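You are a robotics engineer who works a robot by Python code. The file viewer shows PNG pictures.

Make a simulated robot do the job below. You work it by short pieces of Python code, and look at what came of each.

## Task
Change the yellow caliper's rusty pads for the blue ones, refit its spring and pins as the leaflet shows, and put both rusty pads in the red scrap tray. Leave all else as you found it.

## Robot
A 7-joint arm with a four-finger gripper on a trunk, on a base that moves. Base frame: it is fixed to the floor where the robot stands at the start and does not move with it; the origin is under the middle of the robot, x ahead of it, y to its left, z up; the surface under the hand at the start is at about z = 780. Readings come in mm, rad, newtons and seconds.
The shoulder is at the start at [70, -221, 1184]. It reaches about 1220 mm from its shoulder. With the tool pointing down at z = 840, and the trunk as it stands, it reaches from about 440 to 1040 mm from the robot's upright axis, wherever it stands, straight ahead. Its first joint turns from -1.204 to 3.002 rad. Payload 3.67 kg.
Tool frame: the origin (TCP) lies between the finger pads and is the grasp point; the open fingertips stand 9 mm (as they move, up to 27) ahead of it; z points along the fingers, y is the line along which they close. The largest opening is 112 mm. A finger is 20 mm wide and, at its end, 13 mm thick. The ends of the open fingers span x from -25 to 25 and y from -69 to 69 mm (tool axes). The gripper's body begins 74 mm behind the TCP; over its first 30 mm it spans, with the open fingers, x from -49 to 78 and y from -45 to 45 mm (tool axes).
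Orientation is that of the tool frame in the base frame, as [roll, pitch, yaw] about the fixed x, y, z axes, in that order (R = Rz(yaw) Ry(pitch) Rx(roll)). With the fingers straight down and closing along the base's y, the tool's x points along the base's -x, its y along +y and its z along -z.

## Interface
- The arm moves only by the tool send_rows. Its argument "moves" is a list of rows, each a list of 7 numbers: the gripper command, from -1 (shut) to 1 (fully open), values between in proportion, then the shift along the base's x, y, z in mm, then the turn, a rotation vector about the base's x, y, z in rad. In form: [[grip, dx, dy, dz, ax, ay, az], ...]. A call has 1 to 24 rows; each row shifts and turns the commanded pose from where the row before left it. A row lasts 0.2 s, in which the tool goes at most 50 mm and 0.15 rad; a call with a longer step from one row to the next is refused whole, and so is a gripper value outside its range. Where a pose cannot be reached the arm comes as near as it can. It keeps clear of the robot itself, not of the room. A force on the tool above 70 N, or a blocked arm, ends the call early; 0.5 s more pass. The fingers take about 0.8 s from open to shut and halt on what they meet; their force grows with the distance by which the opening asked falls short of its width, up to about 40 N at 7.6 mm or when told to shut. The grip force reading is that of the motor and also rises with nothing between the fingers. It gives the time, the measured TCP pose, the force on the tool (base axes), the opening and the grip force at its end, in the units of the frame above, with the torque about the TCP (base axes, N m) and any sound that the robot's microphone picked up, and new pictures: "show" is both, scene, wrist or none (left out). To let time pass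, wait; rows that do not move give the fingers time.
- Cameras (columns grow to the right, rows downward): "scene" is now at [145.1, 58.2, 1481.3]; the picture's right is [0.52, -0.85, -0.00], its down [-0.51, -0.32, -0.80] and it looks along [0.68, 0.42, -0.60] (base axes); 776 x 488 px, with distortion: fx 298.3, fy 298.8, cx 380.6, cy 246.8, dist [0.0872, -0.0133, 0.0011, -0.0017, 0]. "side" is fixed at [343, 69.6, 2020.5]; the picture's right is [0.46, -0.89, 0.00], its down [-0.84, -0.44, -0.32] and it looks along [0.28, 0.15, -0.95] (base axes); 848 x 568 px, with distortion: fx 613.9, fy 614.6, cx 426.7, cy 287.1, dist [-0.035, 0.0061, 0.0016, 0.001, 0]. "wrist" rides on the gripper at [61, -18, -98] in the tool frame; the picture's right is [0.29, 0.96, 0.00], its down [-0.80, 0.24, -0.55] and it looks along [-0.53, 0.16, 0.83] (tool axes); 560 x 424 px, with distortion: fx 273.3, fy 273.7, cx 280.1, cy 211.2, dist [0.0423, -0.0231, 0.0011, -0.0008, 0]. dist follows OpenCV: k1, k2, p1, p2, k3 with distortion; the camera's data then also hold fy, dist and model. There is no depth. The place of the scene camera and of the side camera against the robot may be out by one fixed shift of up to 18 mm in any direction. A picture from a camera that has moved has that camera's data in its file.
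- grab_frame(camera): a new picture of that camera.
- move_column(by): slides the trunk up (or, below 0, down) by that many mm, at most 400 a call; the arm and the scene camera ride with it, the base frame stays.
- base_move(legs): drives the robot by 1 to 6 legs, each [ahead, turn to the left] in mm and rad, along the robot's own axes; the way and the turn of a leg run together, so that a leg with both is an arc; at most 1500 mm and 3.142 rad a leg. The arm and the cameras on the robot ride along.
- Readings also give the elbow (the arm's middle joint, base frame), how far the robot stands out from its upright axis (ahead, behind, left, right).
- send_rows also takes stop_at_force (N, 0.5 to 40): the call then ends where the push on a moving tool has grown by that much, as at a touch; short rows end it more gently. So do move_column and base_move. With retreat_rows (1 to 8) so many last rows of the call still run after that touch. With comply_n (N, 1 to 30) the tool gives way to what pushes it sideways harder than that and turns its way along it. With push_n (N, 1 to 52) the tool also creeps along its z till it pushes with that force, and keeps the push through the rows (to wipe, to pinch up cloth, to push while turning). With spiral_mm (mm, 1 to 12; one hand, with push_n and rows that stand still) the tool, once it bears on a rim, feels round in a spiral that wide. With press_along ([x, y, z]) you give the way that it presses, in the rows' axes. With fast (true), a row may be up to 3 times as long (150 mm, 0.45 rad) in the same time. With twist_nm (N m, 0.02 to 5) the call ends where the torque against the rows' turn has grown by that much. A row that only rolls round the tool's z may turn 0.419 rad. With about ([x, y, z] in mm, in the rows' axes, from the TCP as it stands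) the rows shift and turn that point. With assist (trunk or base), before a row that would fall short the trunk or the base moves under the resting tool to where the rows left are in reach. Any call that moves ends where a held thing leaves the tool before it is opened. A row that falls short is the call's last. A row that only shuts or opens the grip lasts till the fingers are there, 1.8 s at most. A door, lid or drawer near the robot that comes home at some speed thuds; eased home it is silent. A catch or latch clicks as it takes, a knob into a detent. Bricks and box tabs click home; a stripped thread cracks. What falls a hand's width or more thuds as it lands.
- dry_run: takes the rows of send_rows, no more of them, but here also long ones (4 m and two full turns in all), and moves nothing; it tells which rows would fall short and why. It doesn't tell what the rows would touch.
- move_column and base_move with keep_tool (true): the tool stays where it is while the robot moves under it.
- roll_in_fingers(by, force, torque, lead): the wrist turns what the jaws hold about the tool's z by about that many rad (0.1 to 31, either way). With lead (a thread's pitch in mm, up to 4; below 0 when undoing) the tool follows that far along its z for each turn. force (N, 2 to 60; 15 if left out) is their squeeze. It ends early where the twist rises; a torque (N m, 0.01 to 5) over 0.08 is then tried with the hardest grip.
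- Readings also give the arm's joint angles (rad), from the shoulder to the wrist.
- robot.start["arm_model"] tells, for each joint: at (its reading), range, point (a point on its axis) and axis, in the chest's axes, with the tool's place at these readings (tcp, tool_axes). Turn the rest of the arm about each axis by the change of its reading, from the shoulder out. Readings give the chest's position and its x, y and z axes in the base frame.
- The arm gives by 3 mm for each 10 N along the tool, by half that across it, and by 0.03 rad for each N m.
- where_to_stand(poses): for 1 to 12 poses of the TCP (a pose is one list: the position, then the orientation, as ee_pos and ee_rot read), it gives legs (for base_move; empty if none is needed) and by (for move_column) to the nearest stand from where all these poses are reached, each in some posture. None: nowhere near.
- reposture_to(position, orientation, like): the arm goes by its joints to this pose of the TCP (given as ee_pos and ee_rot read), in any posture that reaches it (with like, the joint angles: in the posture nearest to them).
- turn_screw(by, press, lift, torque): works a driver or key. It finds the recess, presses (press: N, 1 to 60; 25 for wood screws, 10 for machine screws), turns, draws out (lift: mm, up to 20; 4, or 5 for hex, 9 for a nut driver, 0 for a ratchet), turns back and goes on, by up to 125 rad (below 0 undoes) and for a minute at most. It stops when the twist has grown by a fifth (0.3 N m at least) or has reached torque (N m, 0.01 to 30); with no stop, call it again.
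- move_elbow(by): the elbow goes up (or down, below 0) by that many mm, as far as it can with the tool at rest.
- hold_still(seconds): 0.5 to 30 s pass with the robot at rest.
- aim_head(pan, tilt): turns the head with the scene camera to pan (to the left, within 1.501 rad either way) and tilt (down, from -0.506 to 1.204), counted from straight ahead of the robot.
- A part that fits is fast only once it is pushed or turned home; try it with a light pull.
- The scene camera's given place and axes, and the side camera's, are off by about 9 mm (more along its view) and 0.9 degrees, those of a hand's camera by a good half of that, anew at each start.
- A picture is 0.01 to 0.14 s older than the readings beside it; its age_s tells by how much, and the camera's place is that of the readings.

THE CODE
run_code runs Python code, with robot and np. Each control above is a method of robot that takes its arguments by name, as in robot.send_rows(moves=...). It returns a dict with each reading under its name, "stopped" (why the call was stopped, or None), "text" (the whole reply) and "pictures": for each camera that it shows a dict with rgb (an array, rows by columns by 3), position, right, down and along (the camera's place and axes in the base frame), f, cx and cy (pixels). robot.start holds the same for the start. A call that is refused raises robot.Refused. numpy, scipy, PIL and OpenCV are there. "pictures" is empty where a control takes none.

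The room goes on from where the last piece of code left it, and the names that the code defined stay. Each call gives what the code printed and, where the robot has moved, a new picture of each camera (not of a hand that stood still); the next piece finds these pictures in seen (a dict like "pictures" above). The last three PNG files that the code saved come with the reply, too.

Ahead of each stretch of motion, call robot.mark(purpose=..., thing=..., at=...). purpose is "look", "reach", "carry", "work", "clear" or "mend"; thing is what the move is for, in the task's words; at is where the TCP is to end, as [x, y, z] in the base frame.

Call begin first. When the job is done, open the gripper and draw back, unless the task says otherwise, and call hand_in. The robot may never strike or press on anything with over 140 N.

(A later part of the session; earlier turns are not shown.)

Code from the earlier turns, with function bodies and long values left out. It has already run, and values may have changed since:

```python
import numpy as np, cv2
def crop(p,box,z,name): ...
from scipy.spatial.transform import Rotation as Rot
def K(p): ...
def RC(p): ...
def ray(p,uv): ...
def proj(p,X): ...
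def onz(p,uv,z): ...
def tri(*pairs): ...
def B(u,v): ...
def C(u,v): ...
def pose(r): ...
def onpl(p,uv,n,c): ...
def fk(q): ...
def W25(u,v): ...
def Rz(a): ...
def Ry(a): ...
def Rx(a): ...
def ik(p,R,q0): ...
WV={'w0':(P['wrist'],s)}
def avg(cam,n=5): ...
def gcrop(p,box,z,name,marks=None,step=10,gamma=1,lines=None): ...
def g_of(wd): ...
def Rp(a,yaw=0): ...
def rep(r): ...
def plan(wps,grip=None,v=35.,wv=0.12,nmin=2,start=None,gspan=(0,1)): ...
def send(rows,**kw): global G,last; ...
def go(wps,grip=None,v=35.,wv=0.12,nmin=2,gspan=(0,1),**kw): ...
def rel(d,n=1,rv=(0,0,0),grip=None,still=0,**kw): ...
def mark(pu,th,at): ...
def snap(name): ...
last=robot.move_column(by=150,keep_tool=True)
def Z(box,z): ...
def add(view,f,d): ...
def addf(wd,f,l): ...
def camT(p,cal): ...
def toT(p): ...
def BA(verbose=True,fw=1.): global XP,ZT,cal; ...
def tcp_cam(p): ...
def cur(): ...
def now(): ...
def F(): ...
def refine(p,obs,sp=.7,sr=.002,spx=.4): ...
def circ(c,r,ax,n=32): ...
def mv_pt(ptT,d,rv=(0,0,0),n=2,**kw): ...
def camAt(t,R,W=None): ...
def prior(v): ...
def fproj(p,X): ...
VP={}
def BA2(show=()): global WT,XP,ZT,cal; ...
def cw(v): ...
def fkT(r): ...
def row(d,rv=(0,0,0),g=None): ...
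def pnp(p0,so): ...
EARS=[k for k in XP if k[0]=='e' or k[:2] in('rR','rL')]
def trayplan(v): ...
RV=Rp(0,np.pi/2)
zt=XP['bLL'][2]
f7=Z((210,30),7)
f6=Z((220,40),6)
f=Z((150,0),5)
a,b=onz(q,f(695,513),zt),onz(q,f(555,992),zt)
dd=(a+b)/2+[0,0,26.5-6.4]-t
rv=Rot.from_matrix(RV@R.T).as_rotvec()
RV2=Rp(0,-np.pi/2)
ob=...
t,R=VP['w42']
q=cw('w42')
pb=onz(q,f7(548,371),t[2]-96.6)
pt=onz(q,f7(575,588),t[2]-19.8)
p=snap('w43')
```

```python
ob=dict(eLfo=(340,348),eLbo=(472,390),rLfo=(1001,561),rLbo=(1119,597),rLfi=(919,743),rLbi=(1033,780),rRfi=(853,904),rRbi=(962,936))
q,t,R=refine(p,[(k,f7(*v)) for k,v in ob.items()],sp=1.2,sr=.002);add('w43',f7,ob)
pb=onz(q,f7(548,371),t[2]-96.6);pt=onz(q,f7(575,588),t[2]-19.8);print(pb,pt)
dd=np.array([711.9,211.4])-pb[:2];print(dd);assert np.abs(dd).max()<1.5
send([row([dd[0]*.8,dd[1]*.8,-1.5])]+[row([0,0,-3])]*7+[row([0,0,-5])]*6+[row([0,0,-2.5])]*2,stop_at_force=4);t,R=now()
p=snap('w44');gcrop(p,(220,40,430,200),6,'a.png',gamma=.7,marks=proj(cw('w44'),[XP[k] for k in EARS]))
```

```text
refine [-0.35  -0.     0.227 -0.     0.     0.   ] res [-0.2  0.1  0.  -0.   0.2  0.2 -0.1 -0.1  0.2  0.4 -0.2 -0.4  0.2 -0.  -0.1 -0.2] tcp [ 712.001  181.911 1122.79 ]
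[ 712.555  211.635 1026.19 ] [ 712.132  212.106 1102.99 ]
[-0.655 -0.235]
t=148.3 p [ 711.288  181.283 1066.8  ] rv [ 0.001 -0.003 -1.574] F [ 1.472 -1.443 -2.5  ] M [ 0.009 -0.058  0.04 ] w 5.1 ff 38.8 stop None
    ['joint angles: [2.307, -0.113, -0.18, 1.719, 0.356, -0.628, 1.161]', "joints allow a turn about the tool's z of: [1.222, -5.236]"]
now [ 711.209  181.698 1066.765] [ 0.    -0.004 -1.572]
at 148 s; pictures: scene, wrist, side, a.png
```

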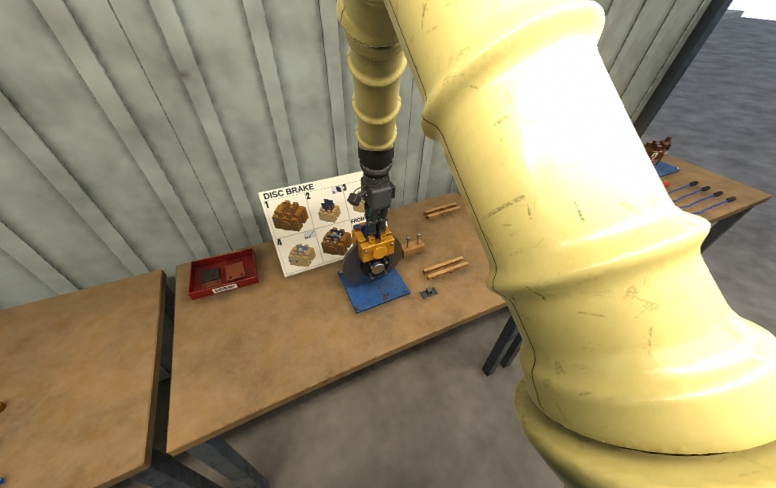

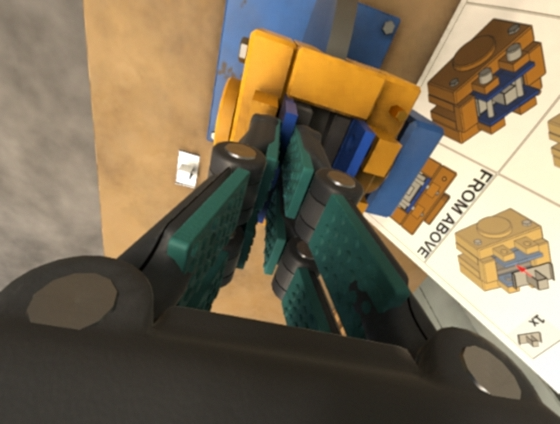

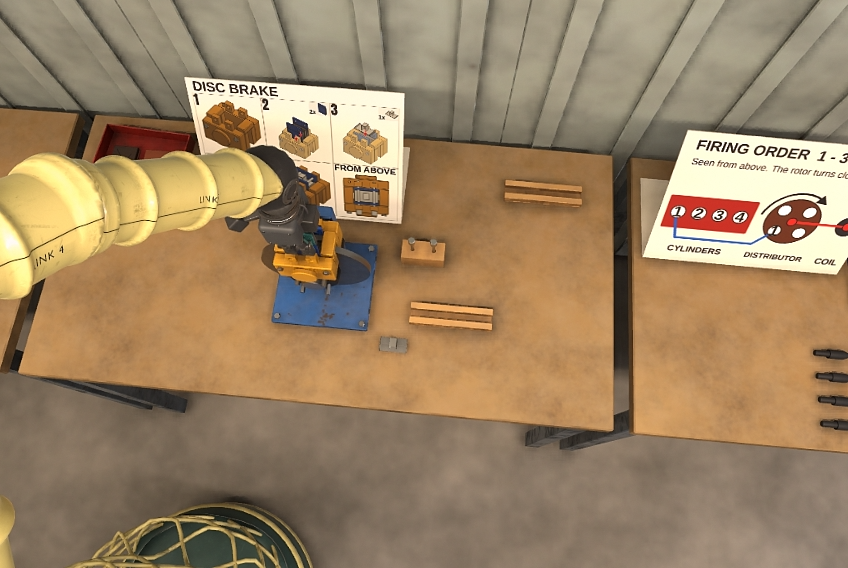

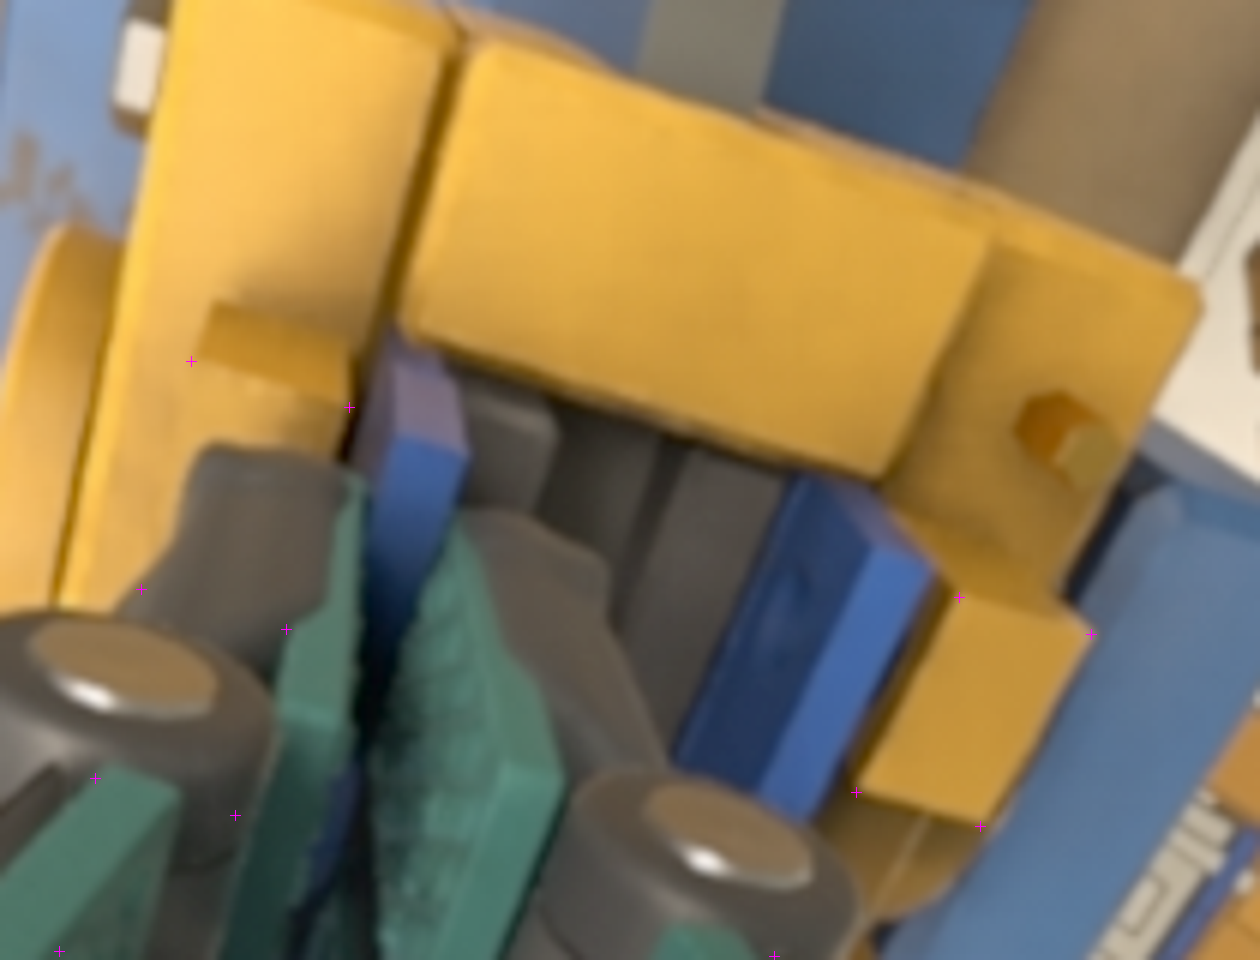

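```python
rel([.2,0,-4],2,stop_at_force=4);t,R=now()
mark('clear','second blue pad',t+[0,0,25]);rel([0,0,0],grip=g_of(16),still=1)
p=snap('w45');gcrop(p,(220,40,430,240),6,'b.png',gamma=.7,marks=proj(cw('w45'),[XP[k] for k in EARS+['oFfR','oFbR','oFfL','oFbL','oBfL','oBbL']]))
# where the spring lies, from the picture taken on letting it go
gcrop(WV['w22'][0],(170,0,400,230),5,'a.png',gamma=.65)
```

```text
t=149.2 p [ 710.542  182.116 1062.   ] rv [-0.001 -0.002 -1.576] F [ 0.296  0.205 -1.7  ] M [-0.015  0.017 -0.02 ] w 5.1 ff 38.9 stop None
    ['joint angles: [2.3, -0.113, -0.18, 1.714, 0.356, -0.63, 1.162]', "joints allow a turn about the tool's z of: [1.222, -5.236]"]
now [ 710.921  182.15  1062.123] [-0.002 -0.001 -1.575]
t=149.9 p [ 711.623  181.042 1062.7  ] rv [-0.001 -0.002 -1.576] F [-0.874  0.238  0.2  ] M [-0.004 -0.009  0.01 ] w 15.9 ff 0.0 stop None
    ['mean force: [0.07, 0.05, -0.55]', 'joint angles: [2.3, -0.113, -0.178, 1.716, 0.356, -0.628, 1.162]', "joints allow a turn about the tool's z of: [1.222, -5.236]"]
at 150 s; pictures: scene, wrist, side, b.png, a.png
```

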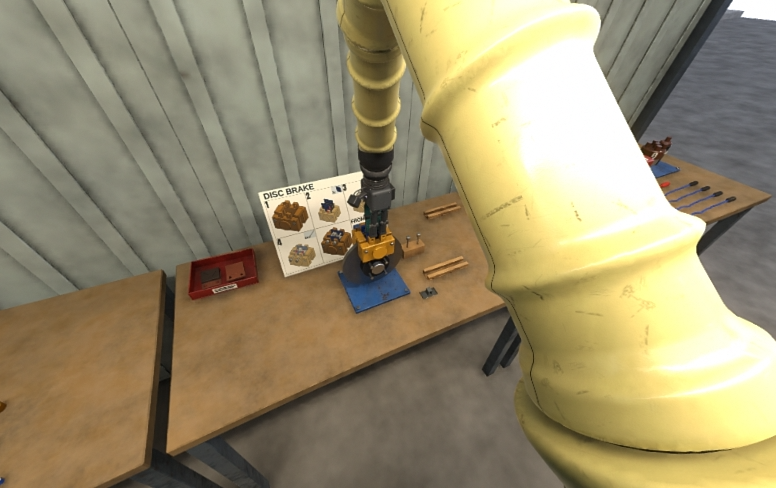

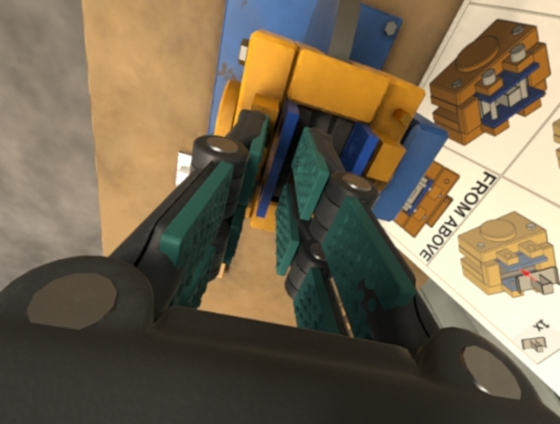

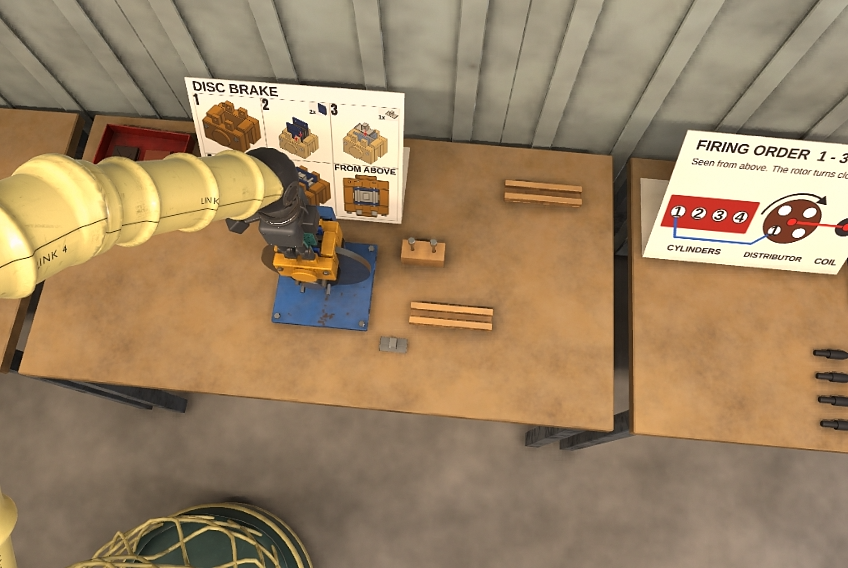

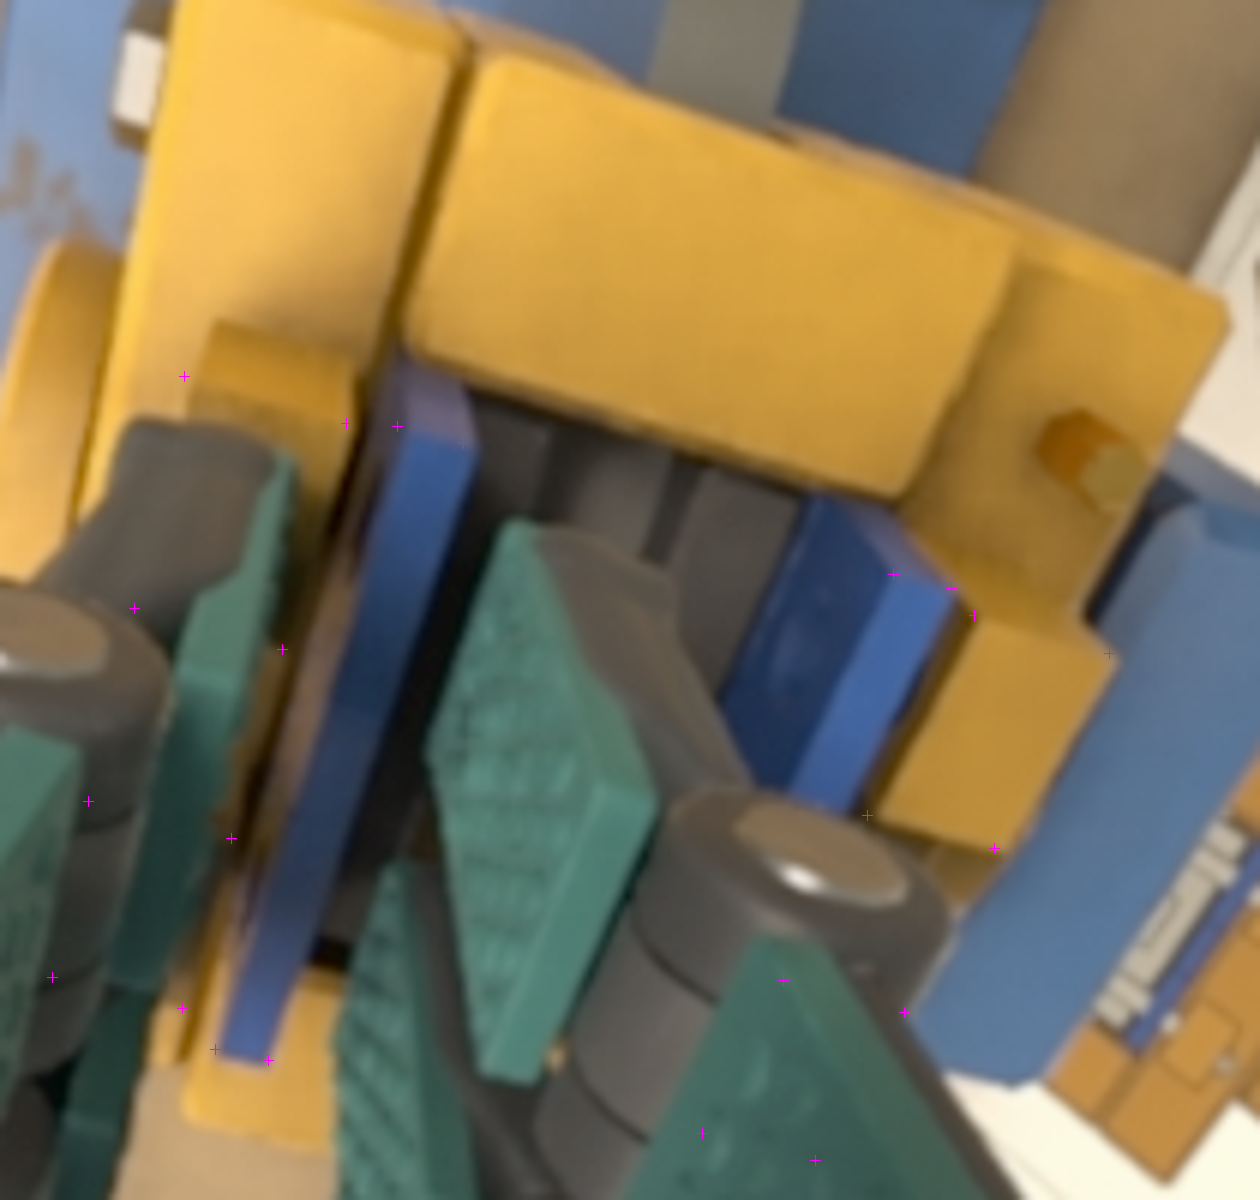

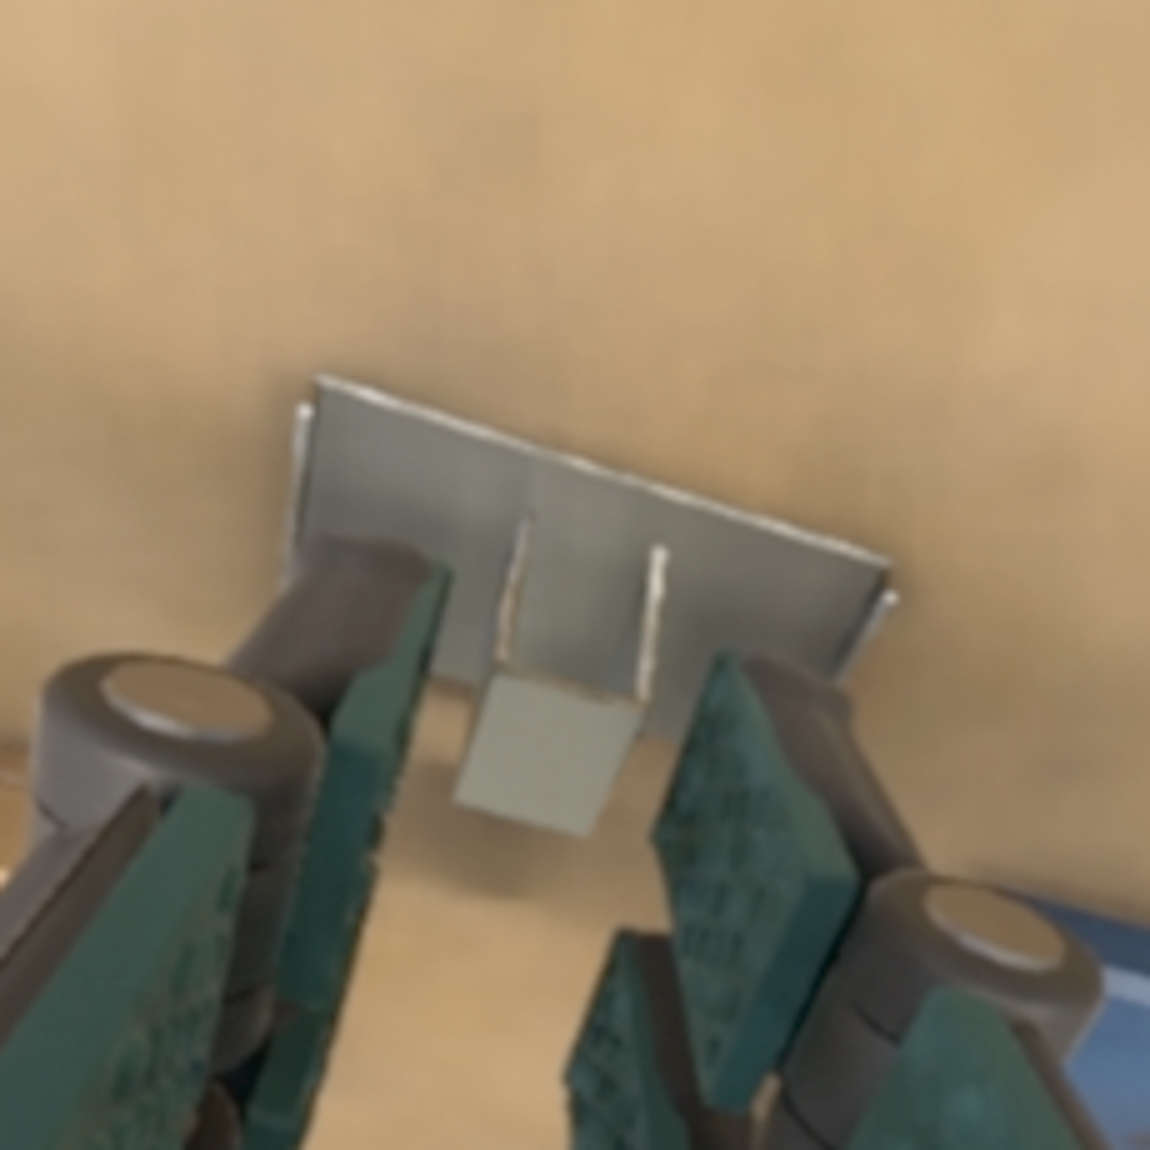

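```python
ob=dict(eLfo=(190,383),eLbo=(351,430),rLfo=(982,621),rLbo=(1119,661),rLfi=(875,820),rLbi=(1002,856))
q,t,R=refine(p,[(k,f6(*v)) for k,v in ob.items()],sp=1.2,sr=.002);add('w45',f6,ob)
print([onz(q,f6(*uv),1037.3) for uv in((407,431),(478,451),(219,1055),(270,1066),(893,579),(956,597))])
f=Z((170,0),5);q=cw('w22')
SP=dict(sFR=onz(q,f(318,378),781),sFL=onz(q,f(893,562),781),skfR=onz(q,f(497,673),802.3),skfL=onz(q,f(642,713),802.3),skbR=onz(q,f(454,799),802.3),skbL=onz(q,f(588,837),802.3),sB=onz(q,f(450,683),781));XP.update(SP);print(SP,prior('w22')[0])
gS=np.array([615.4,25.6,826.6])
mark('reach','spring',gS)
rows=plan([([711,181,1088],RV2),([655,110,1060],Rp(.15,-1.)),([620,40,940],Rp(.38,-.3)),(gS+[0,0,24],Rp(.45))],grip=g_of(25),v=40)
print(robot.dry_run(moves=rows)['text']);send(rows);now()
p=snap('w46');gcrop(p,(170,0,400,230),5,'a.png',gamma=.65,marks=proj(cw('w46'),list(SP.values())))
```

```text
refine [-0.256  0.738  1.192  0.     0.001 -0.001] res [ 0.  -0.1  0.2 -0.1  0.1  0.2 -0.2 -0.2 -0.1  0.3 -0.  -0.1] tcp [ 710.907  181.805 1061.848]
[array([ 709.564,  211.2  , 1037.3  ]), array([ 714.921,  211.317, 1037.3  ]), array([ 709.381,  153.988, 1037.3  ]), array([ 714.146,  154.102, 1037.3  ]), array([ 748.102,  211.152, 1037.3  ]), array([ 753.329,  211.211, 1037.3  ])]
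{'sFR': array([598.615,  -1.751, 781.   ]), 'sFL': array([598.921,  53.103, 781.   ]), 'skfR': array([605.486,  18.959, 802.3  ]), 'skfL': array([605.34 ,  32.139, 802.3  ]), 'skbR': array([622.762,  18.548, 802.3  ]), 'skbL': array([623.07 ,  32.276, 802.3  ]), 'sB': array([629.187,  16.047, 781.   ])} [614.801  25.571 827.876]
every row is in reach
t=153.6 p [615.788  26.467 850.2  ] rv [-0.001 -0.446 -0.002] F [ 0.314  0.521 -0.4  ] M [ 0.006 -0.013  0.02 ] w 25.1 ff 0.0 stop None
    ['joint angles: [2.042, 0.335, -0.166, 1.915, -0.567, 0.36, 0.122]', "joints allow a turn about the tool's z of: [5.061, -2.967]"]
now [616.121  25.888 850.355] [-0.002 -0.447 -0.001]
at 154 s; pictures: scene, wrist, side, a.png
```

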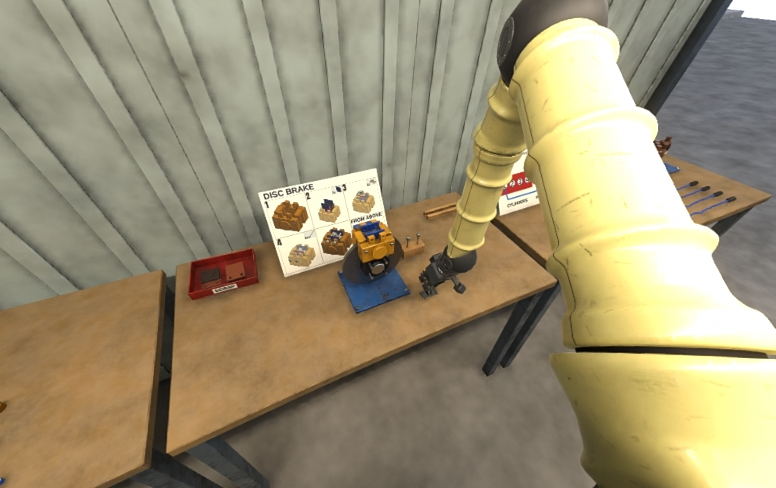

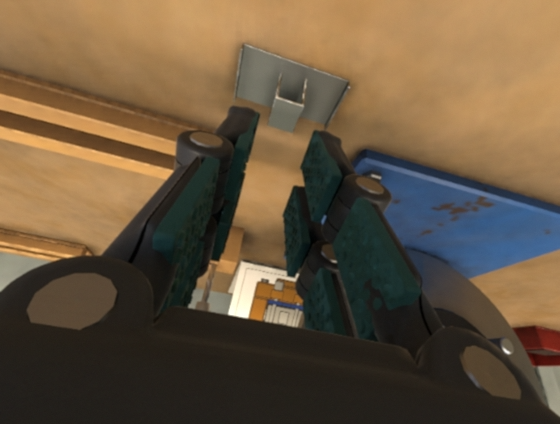

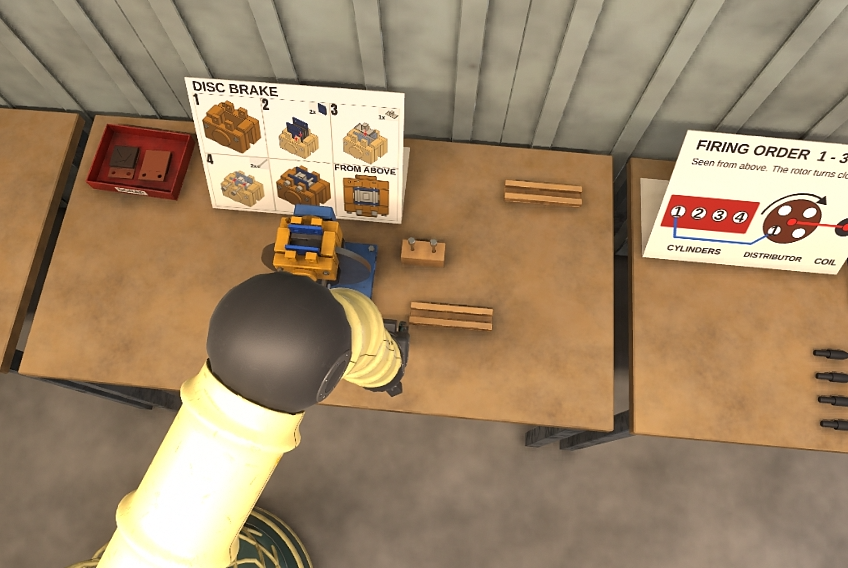

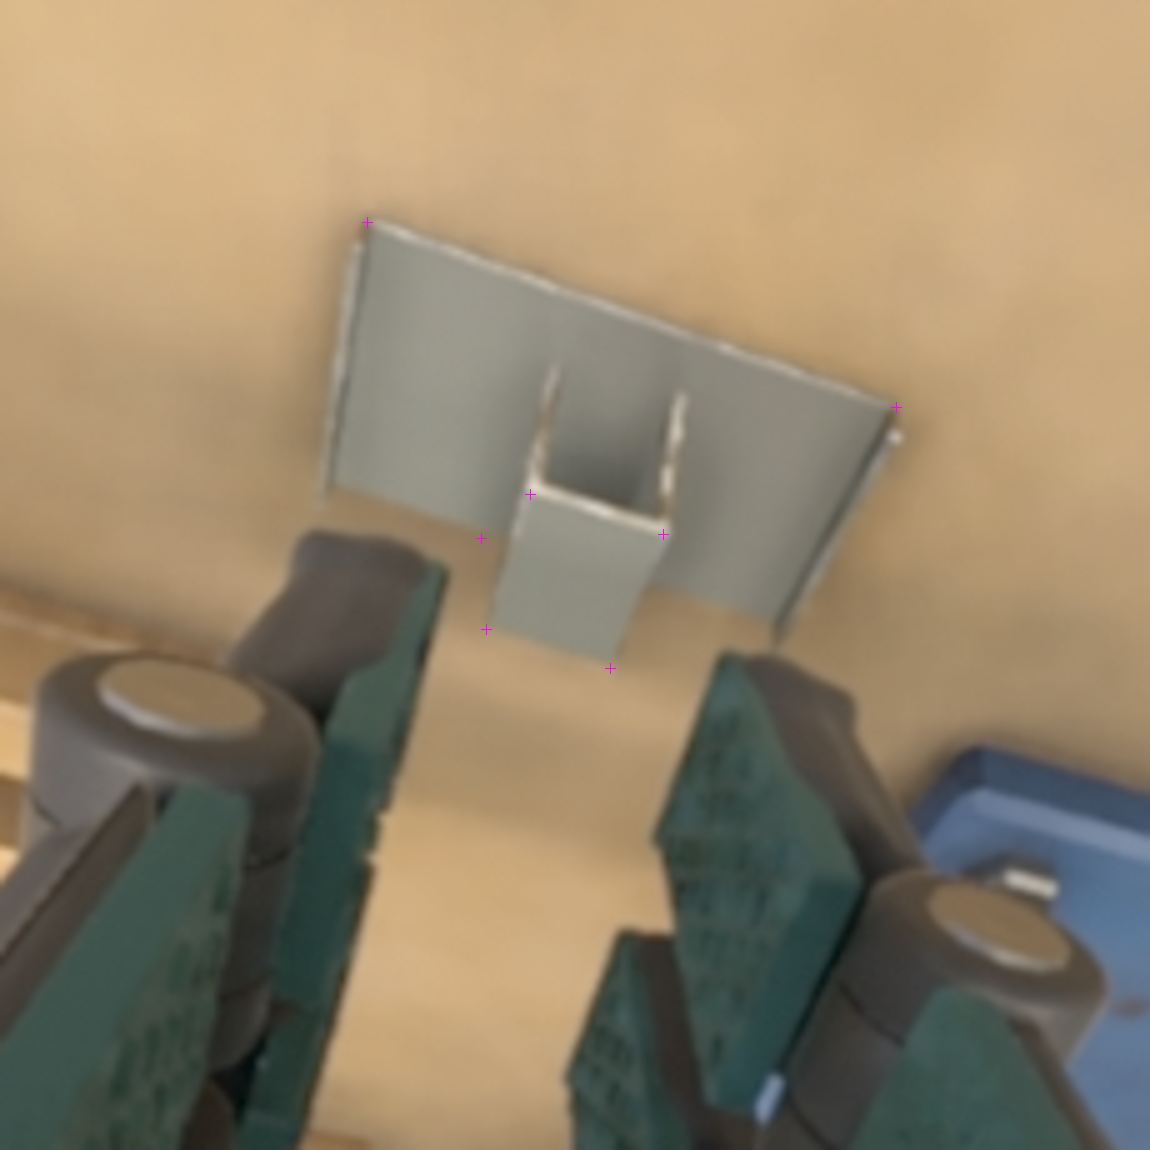

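```python
ob=dict(sFR=(367,218),sFL=(897,406),skfR=(531,491),skfL=(666,532),skbR=(489,627),skbL=(612,664))
q,t,R=refine(p,[(k,f(*v)) for k,v in ob.items()],sp=1.,sr=.002)
print(onz(q,f(333,483),781),onz(q,f(773,623),781))
dd=np.array([615.6,25.5,827.0])-t;print(dd)
send([row([dd[0]/2,dd[1]/2,dd[2]/5])]*2+[row([0,0,dd[2]/5])]*3,stop_at_force=5)
rel([0,0,0],grip=g_of(8),still=1);t,R=now();p=snap('w47')
if abs(last['width']-13.8)<.8:
    mark('carry','spring',[733,182.6,1062])
    go([(t+[0,0,30],None),([630,45,1000],Rp(.45)),([690,120,1098],None),([733,182.6,1092],None)],v=35);now()
    p=snap('w48');gcrop(p,(170,0,400,230),5,'a.png',gamma=.65,marks=proj(cw('w48'),[XP[k] for k in EARS]))
```

```text
refine [ 0.811  0.035 -0.011  0.    -0.001 -0.001] res [ 0.4  0.1  0.2 -0.2  0.1 -0.1 -0.3 -0.1 -0.3 -0.1 -0.1  0.4] tcp [616.245  26.166 850.447]
[628.507  -1.565 781.   ] [628.846  52.203 781.   ]
[ -0.645  -0.666 -23.447]
t=155.0 p [614.492  25.367 826.1  ] rv [-0.001 -0.446 -0.002] F [ 0.112 -0.26   0.   ] M [-0.041  0.005 -0.04 ] w 25.1 ff 0.1 stop None
    ['joint angles: [1.993, 0.335, -0.157, 1.887, -0.559, 0.379, 0.119]', "joints allow a turn about the tool's z of: [5.236, -2.967]"]
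t=155.7 p [614.382  25.088 826.1  ] rv [ 0.001 -0.446 -0.002] F [-0.11  -0.279  0.1  ] M [ 0.048 -0.041  0.02 ] w 14.0 ff 25.8 stop None
    ['mean force: [0.22, -0.15, 0.47]', 'joint angles: [1.993, 0.339, -0.155, 1.885, -0.56, 0.377, 0.12]', "joints allow a turn about the tool's z of: [5.236, -2.967]"]
now [614.484  25.456 826.369] [ 0.001 -0.447 -0.002]
t=158.7 p [ 732.104  181.43  1092.8  ] rv [-0.    -0.45   0.001] F [ 0.926  0.709 -0.3  ] M [-0.037  0.015  0.01 ] w 14.0 ff 25.7 stop None
    ['joint angles: [2.414, 0.127, 0.012, 1.916, -0.442, -0.054, 0.251]', "joints allow a turn about the tool's z of: [4.363, -4.014]"]
now [ 732.411  181.276 1092.233] [ 0.    -0.451  0.001]
at 159 s; pictures: scene, wrist, side, a.png
```

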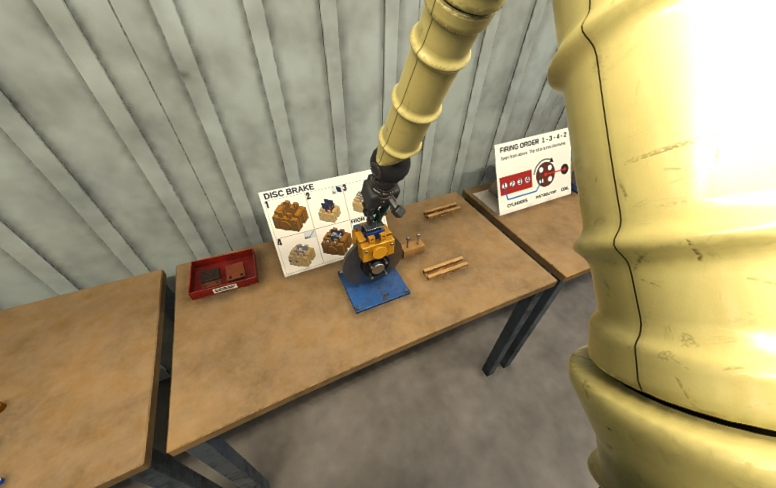

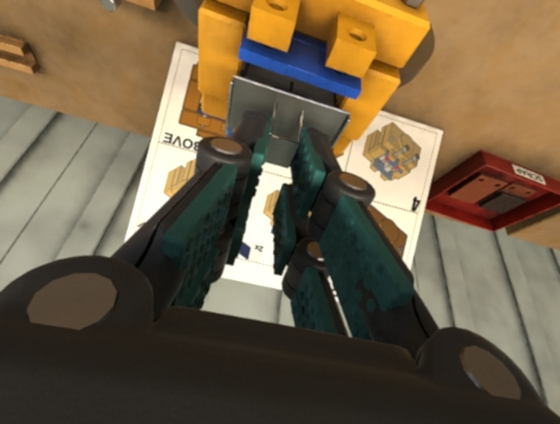

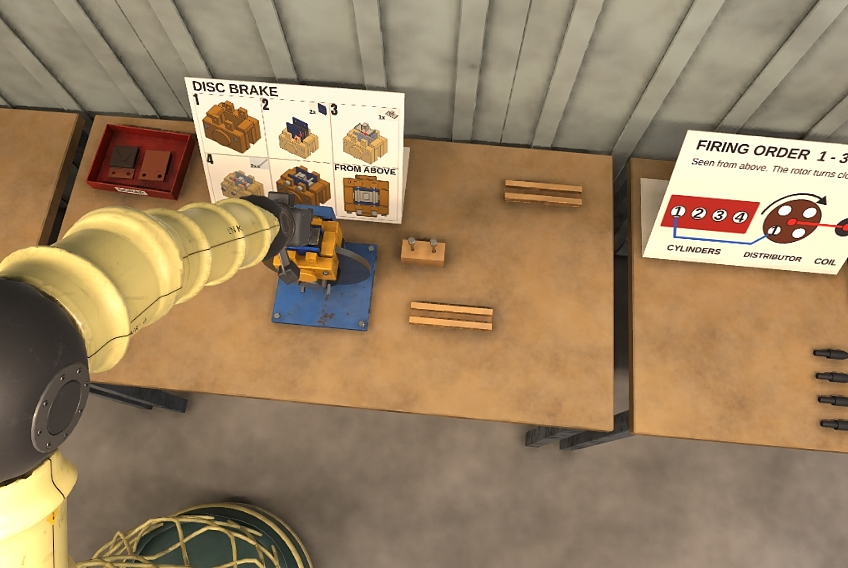

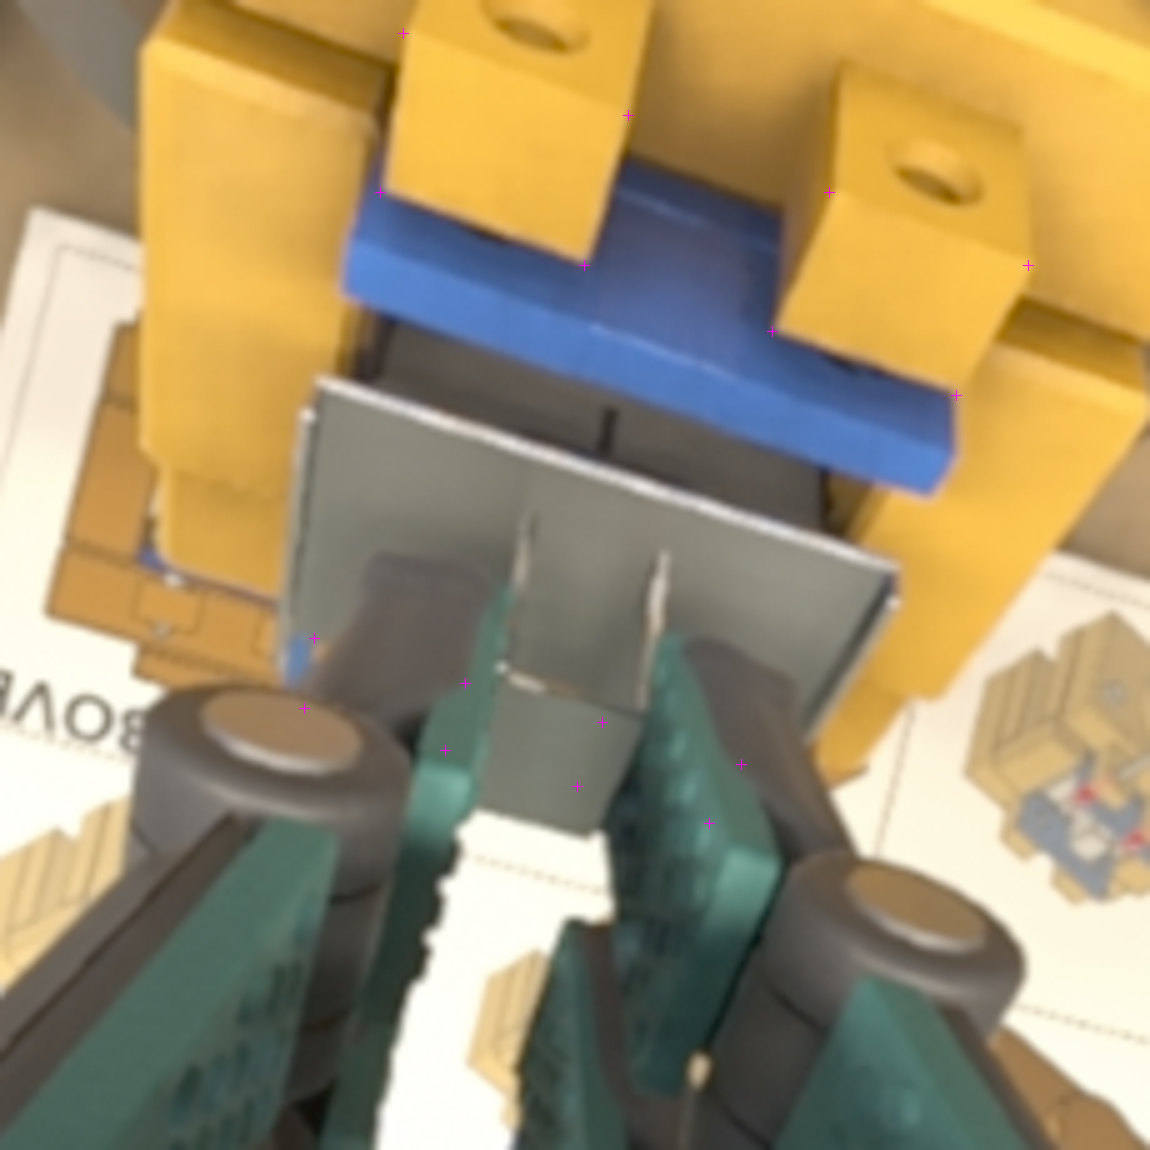

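```python
ob=dict(eRfo=(406,30),eRfi=(630,112),eRbo=(383,189),eRbi=(587,263),eLfi=(832,190),eLfo=(1031,263),eLbi=(775,329),eLbo=(958,393),holeL=(935,174),lBR=(31,207))
q,t,R=refine(p,[(k,f(*v)) for k,v in ob.items()],sp=1.2,sr=.002);add('w48',f,ob)
a,b=onz(q,f(318,382),t[2]-45.6),onz(q,f(897,571),t[2]-45.6);print(a,b)
print('front pad inner',onz(q,f(341,297),1037.3),onz(q,f(930,496),1037.3))
c=(a+b)/2+[15,0,0];dd=np.array([731.45,182.5])-c[:2];yaw=(b[0]-a[0])/55;print(dd,yaw);assert np.abs(dd).max()<3.5
send([row([dd[0]/2,dd[1]/2,-2.5],[0,0,yaw/4])]*2,stop_at_force=4);now()
p=snap('w49');gcrop(p,(170,0,400,230),5,'a.png',gamma=.65,marks=proj(cw('w49'),[XP[k] for k in EARS]))
```

```text
refine [ 0.267  0.851 -0.599 -0.001  0.001  0.002] res [ 0.   0.2  0.1  0.  -0.   0.2 -0.1  0.1  0.1  0.   0.1  0.  -0.  -0.1  0.2  0.  -0.3 -0.4 -0.3 -0.2] tcp [ 732.505  181.288 1092.564]
[ 716.155  153.729 1046.964] [ 716.316  208.638 1046.964]
front pad inner [ 714.284  153.558 1037.3  ] [ 714.46  211.15 1037.3 ]
[0.214 1.316] 0.002926108187768312
t=159.4 p [ 732.698  181.302 1087.2  ] rv [ 0.002 -0.452  0.002] F [0.26  0.112 0.2  ] M [-0.015  0.017  0.03 ] w 14.0 ff 25.7 stop None
    ['joint angles: [2.403, 0.127, 0.012, 1.915, -0.44, -0.045, 0.25]', "joints allow a turn about the tool's z of: [4.538, -4.189]"]
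now [ 732.96   181.257 1087.274] [ 0.002 -0.453  0.002]
at 159 s; pictures: scene, wrist, side, a.png
```

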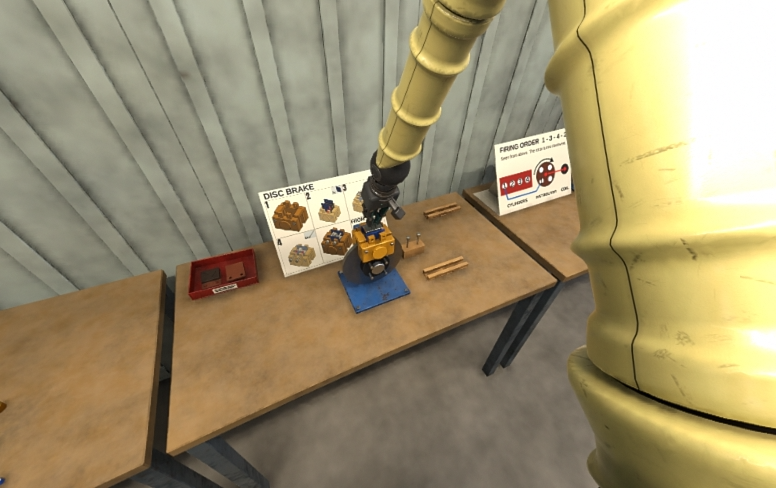

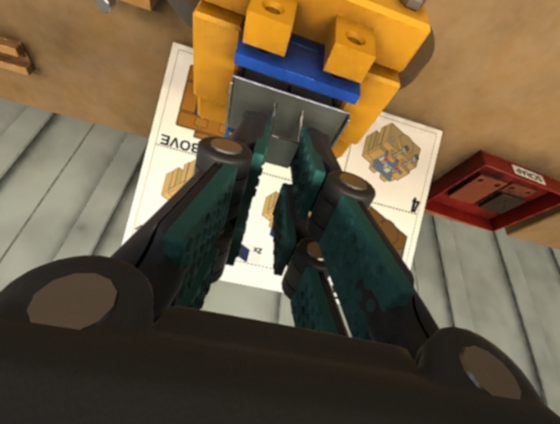

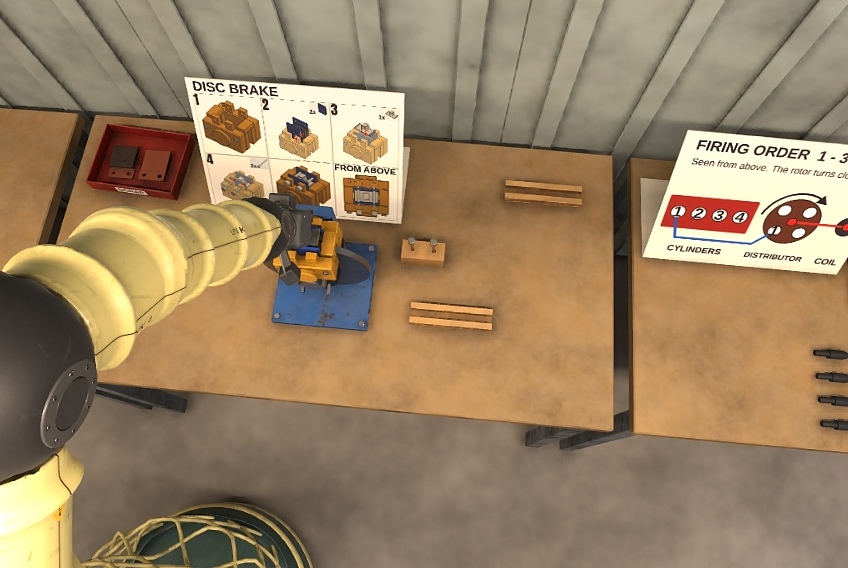

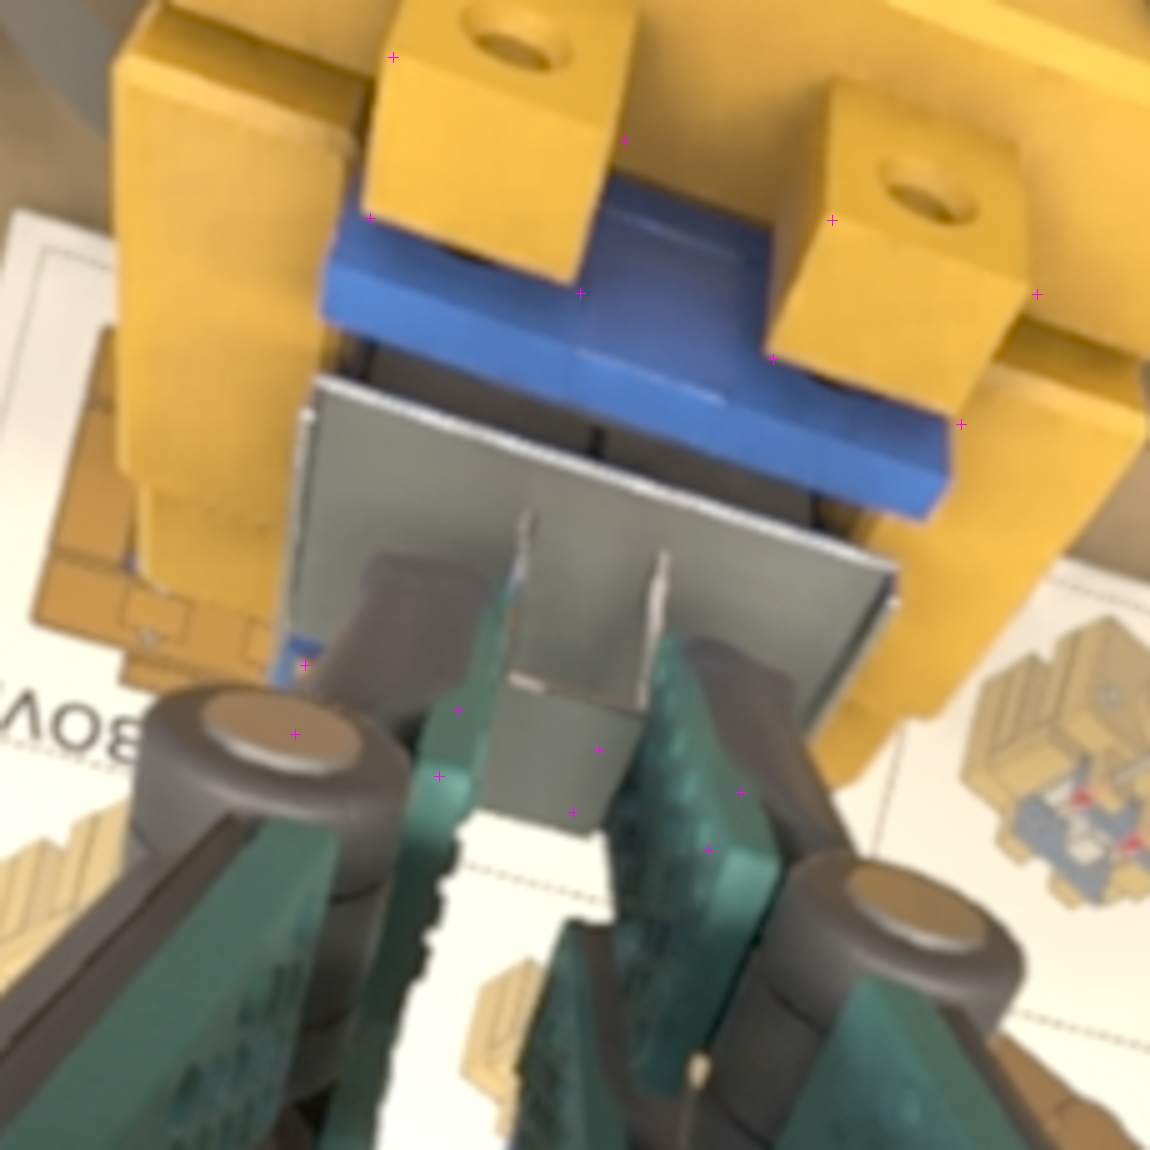

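```python
ob=dict(eRfo=(386,50),eRfi=(617,133),eRbo=(362,211),eRbi=(572,287),eLfi=(824,213),eLfo=(1029,288),eLbi=(765,353),eLbo=(953,418),holeL=(926,192),lBR=(15,211))
q,t,R=refine(p,[(k,f(*v)) for k,v in ob.items()],sp=1.2,sr=.002)
a,b=onz(q,f(318,382),t[2]-45.6),onz(q,f(897,571),t[2]-45.6);print(a,b)
c=(a+b)/2+[15,0,0];dd=np.array([731.45,182.5])-c[:2];print(dd);assert np.abs(dd).max()<1.5
send([row([dd[0]*.7,dd[1]*.7,-2])]+[row([0,0,-3])]*7+[row([0,0,-2])]*4,stop_at_force=3);t,R=now()
p=snap('w50');gcrop(p,(170,0,400,230),5,'a.png',gamma=.65,marks=proj(cw('w50'),[XP[k] for k in EARS]))
```

```text
refine [ 0.77   0.647 -0.348 -0.002 -0.    -0.001] res [-0.3  0.  -0.1  0.1  0.1  0.1  0.  -0.1 -0.  -0.  -0.2 -0.1  0.1 -0.   0.1  0.   0.3  0.2  0.  -0.3] tcp [ 732.9    182.036 1087.785]
[ 716.592  154.608 1042.185] [ 716.764  209.529 1042.185]
[-0.228  0.431]
t=161.7 p [ 732.648  184.979 1066.1  ] rv [ 0.005 -0.452  0.003] F [0.26  0.112 0.6  ] M [0.033 0.03  0.02 ] w 14.0 ff 25.6 stop stopped in row 9: the force on the tool changed by as much as was asked; the commanded pose now lies on the row's line, as far along as the tool got
    ['joint angles: [2.368, 0.113, 0.007, 1.909, -0.433, -0.014, 0.253]', "joints allow a turn about the tool's z of: [4.538, -4.189]", "stopped in row 9: the force on the tool changed by as much as was asked; the commanded pose now lies on the row's line, as far along as the tool got"]
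now [ 732.993  184.298 1066.038] [ 0.004 -0.452  0.003]
at 162 s; pictures: scene, wrist, side, a.png
```

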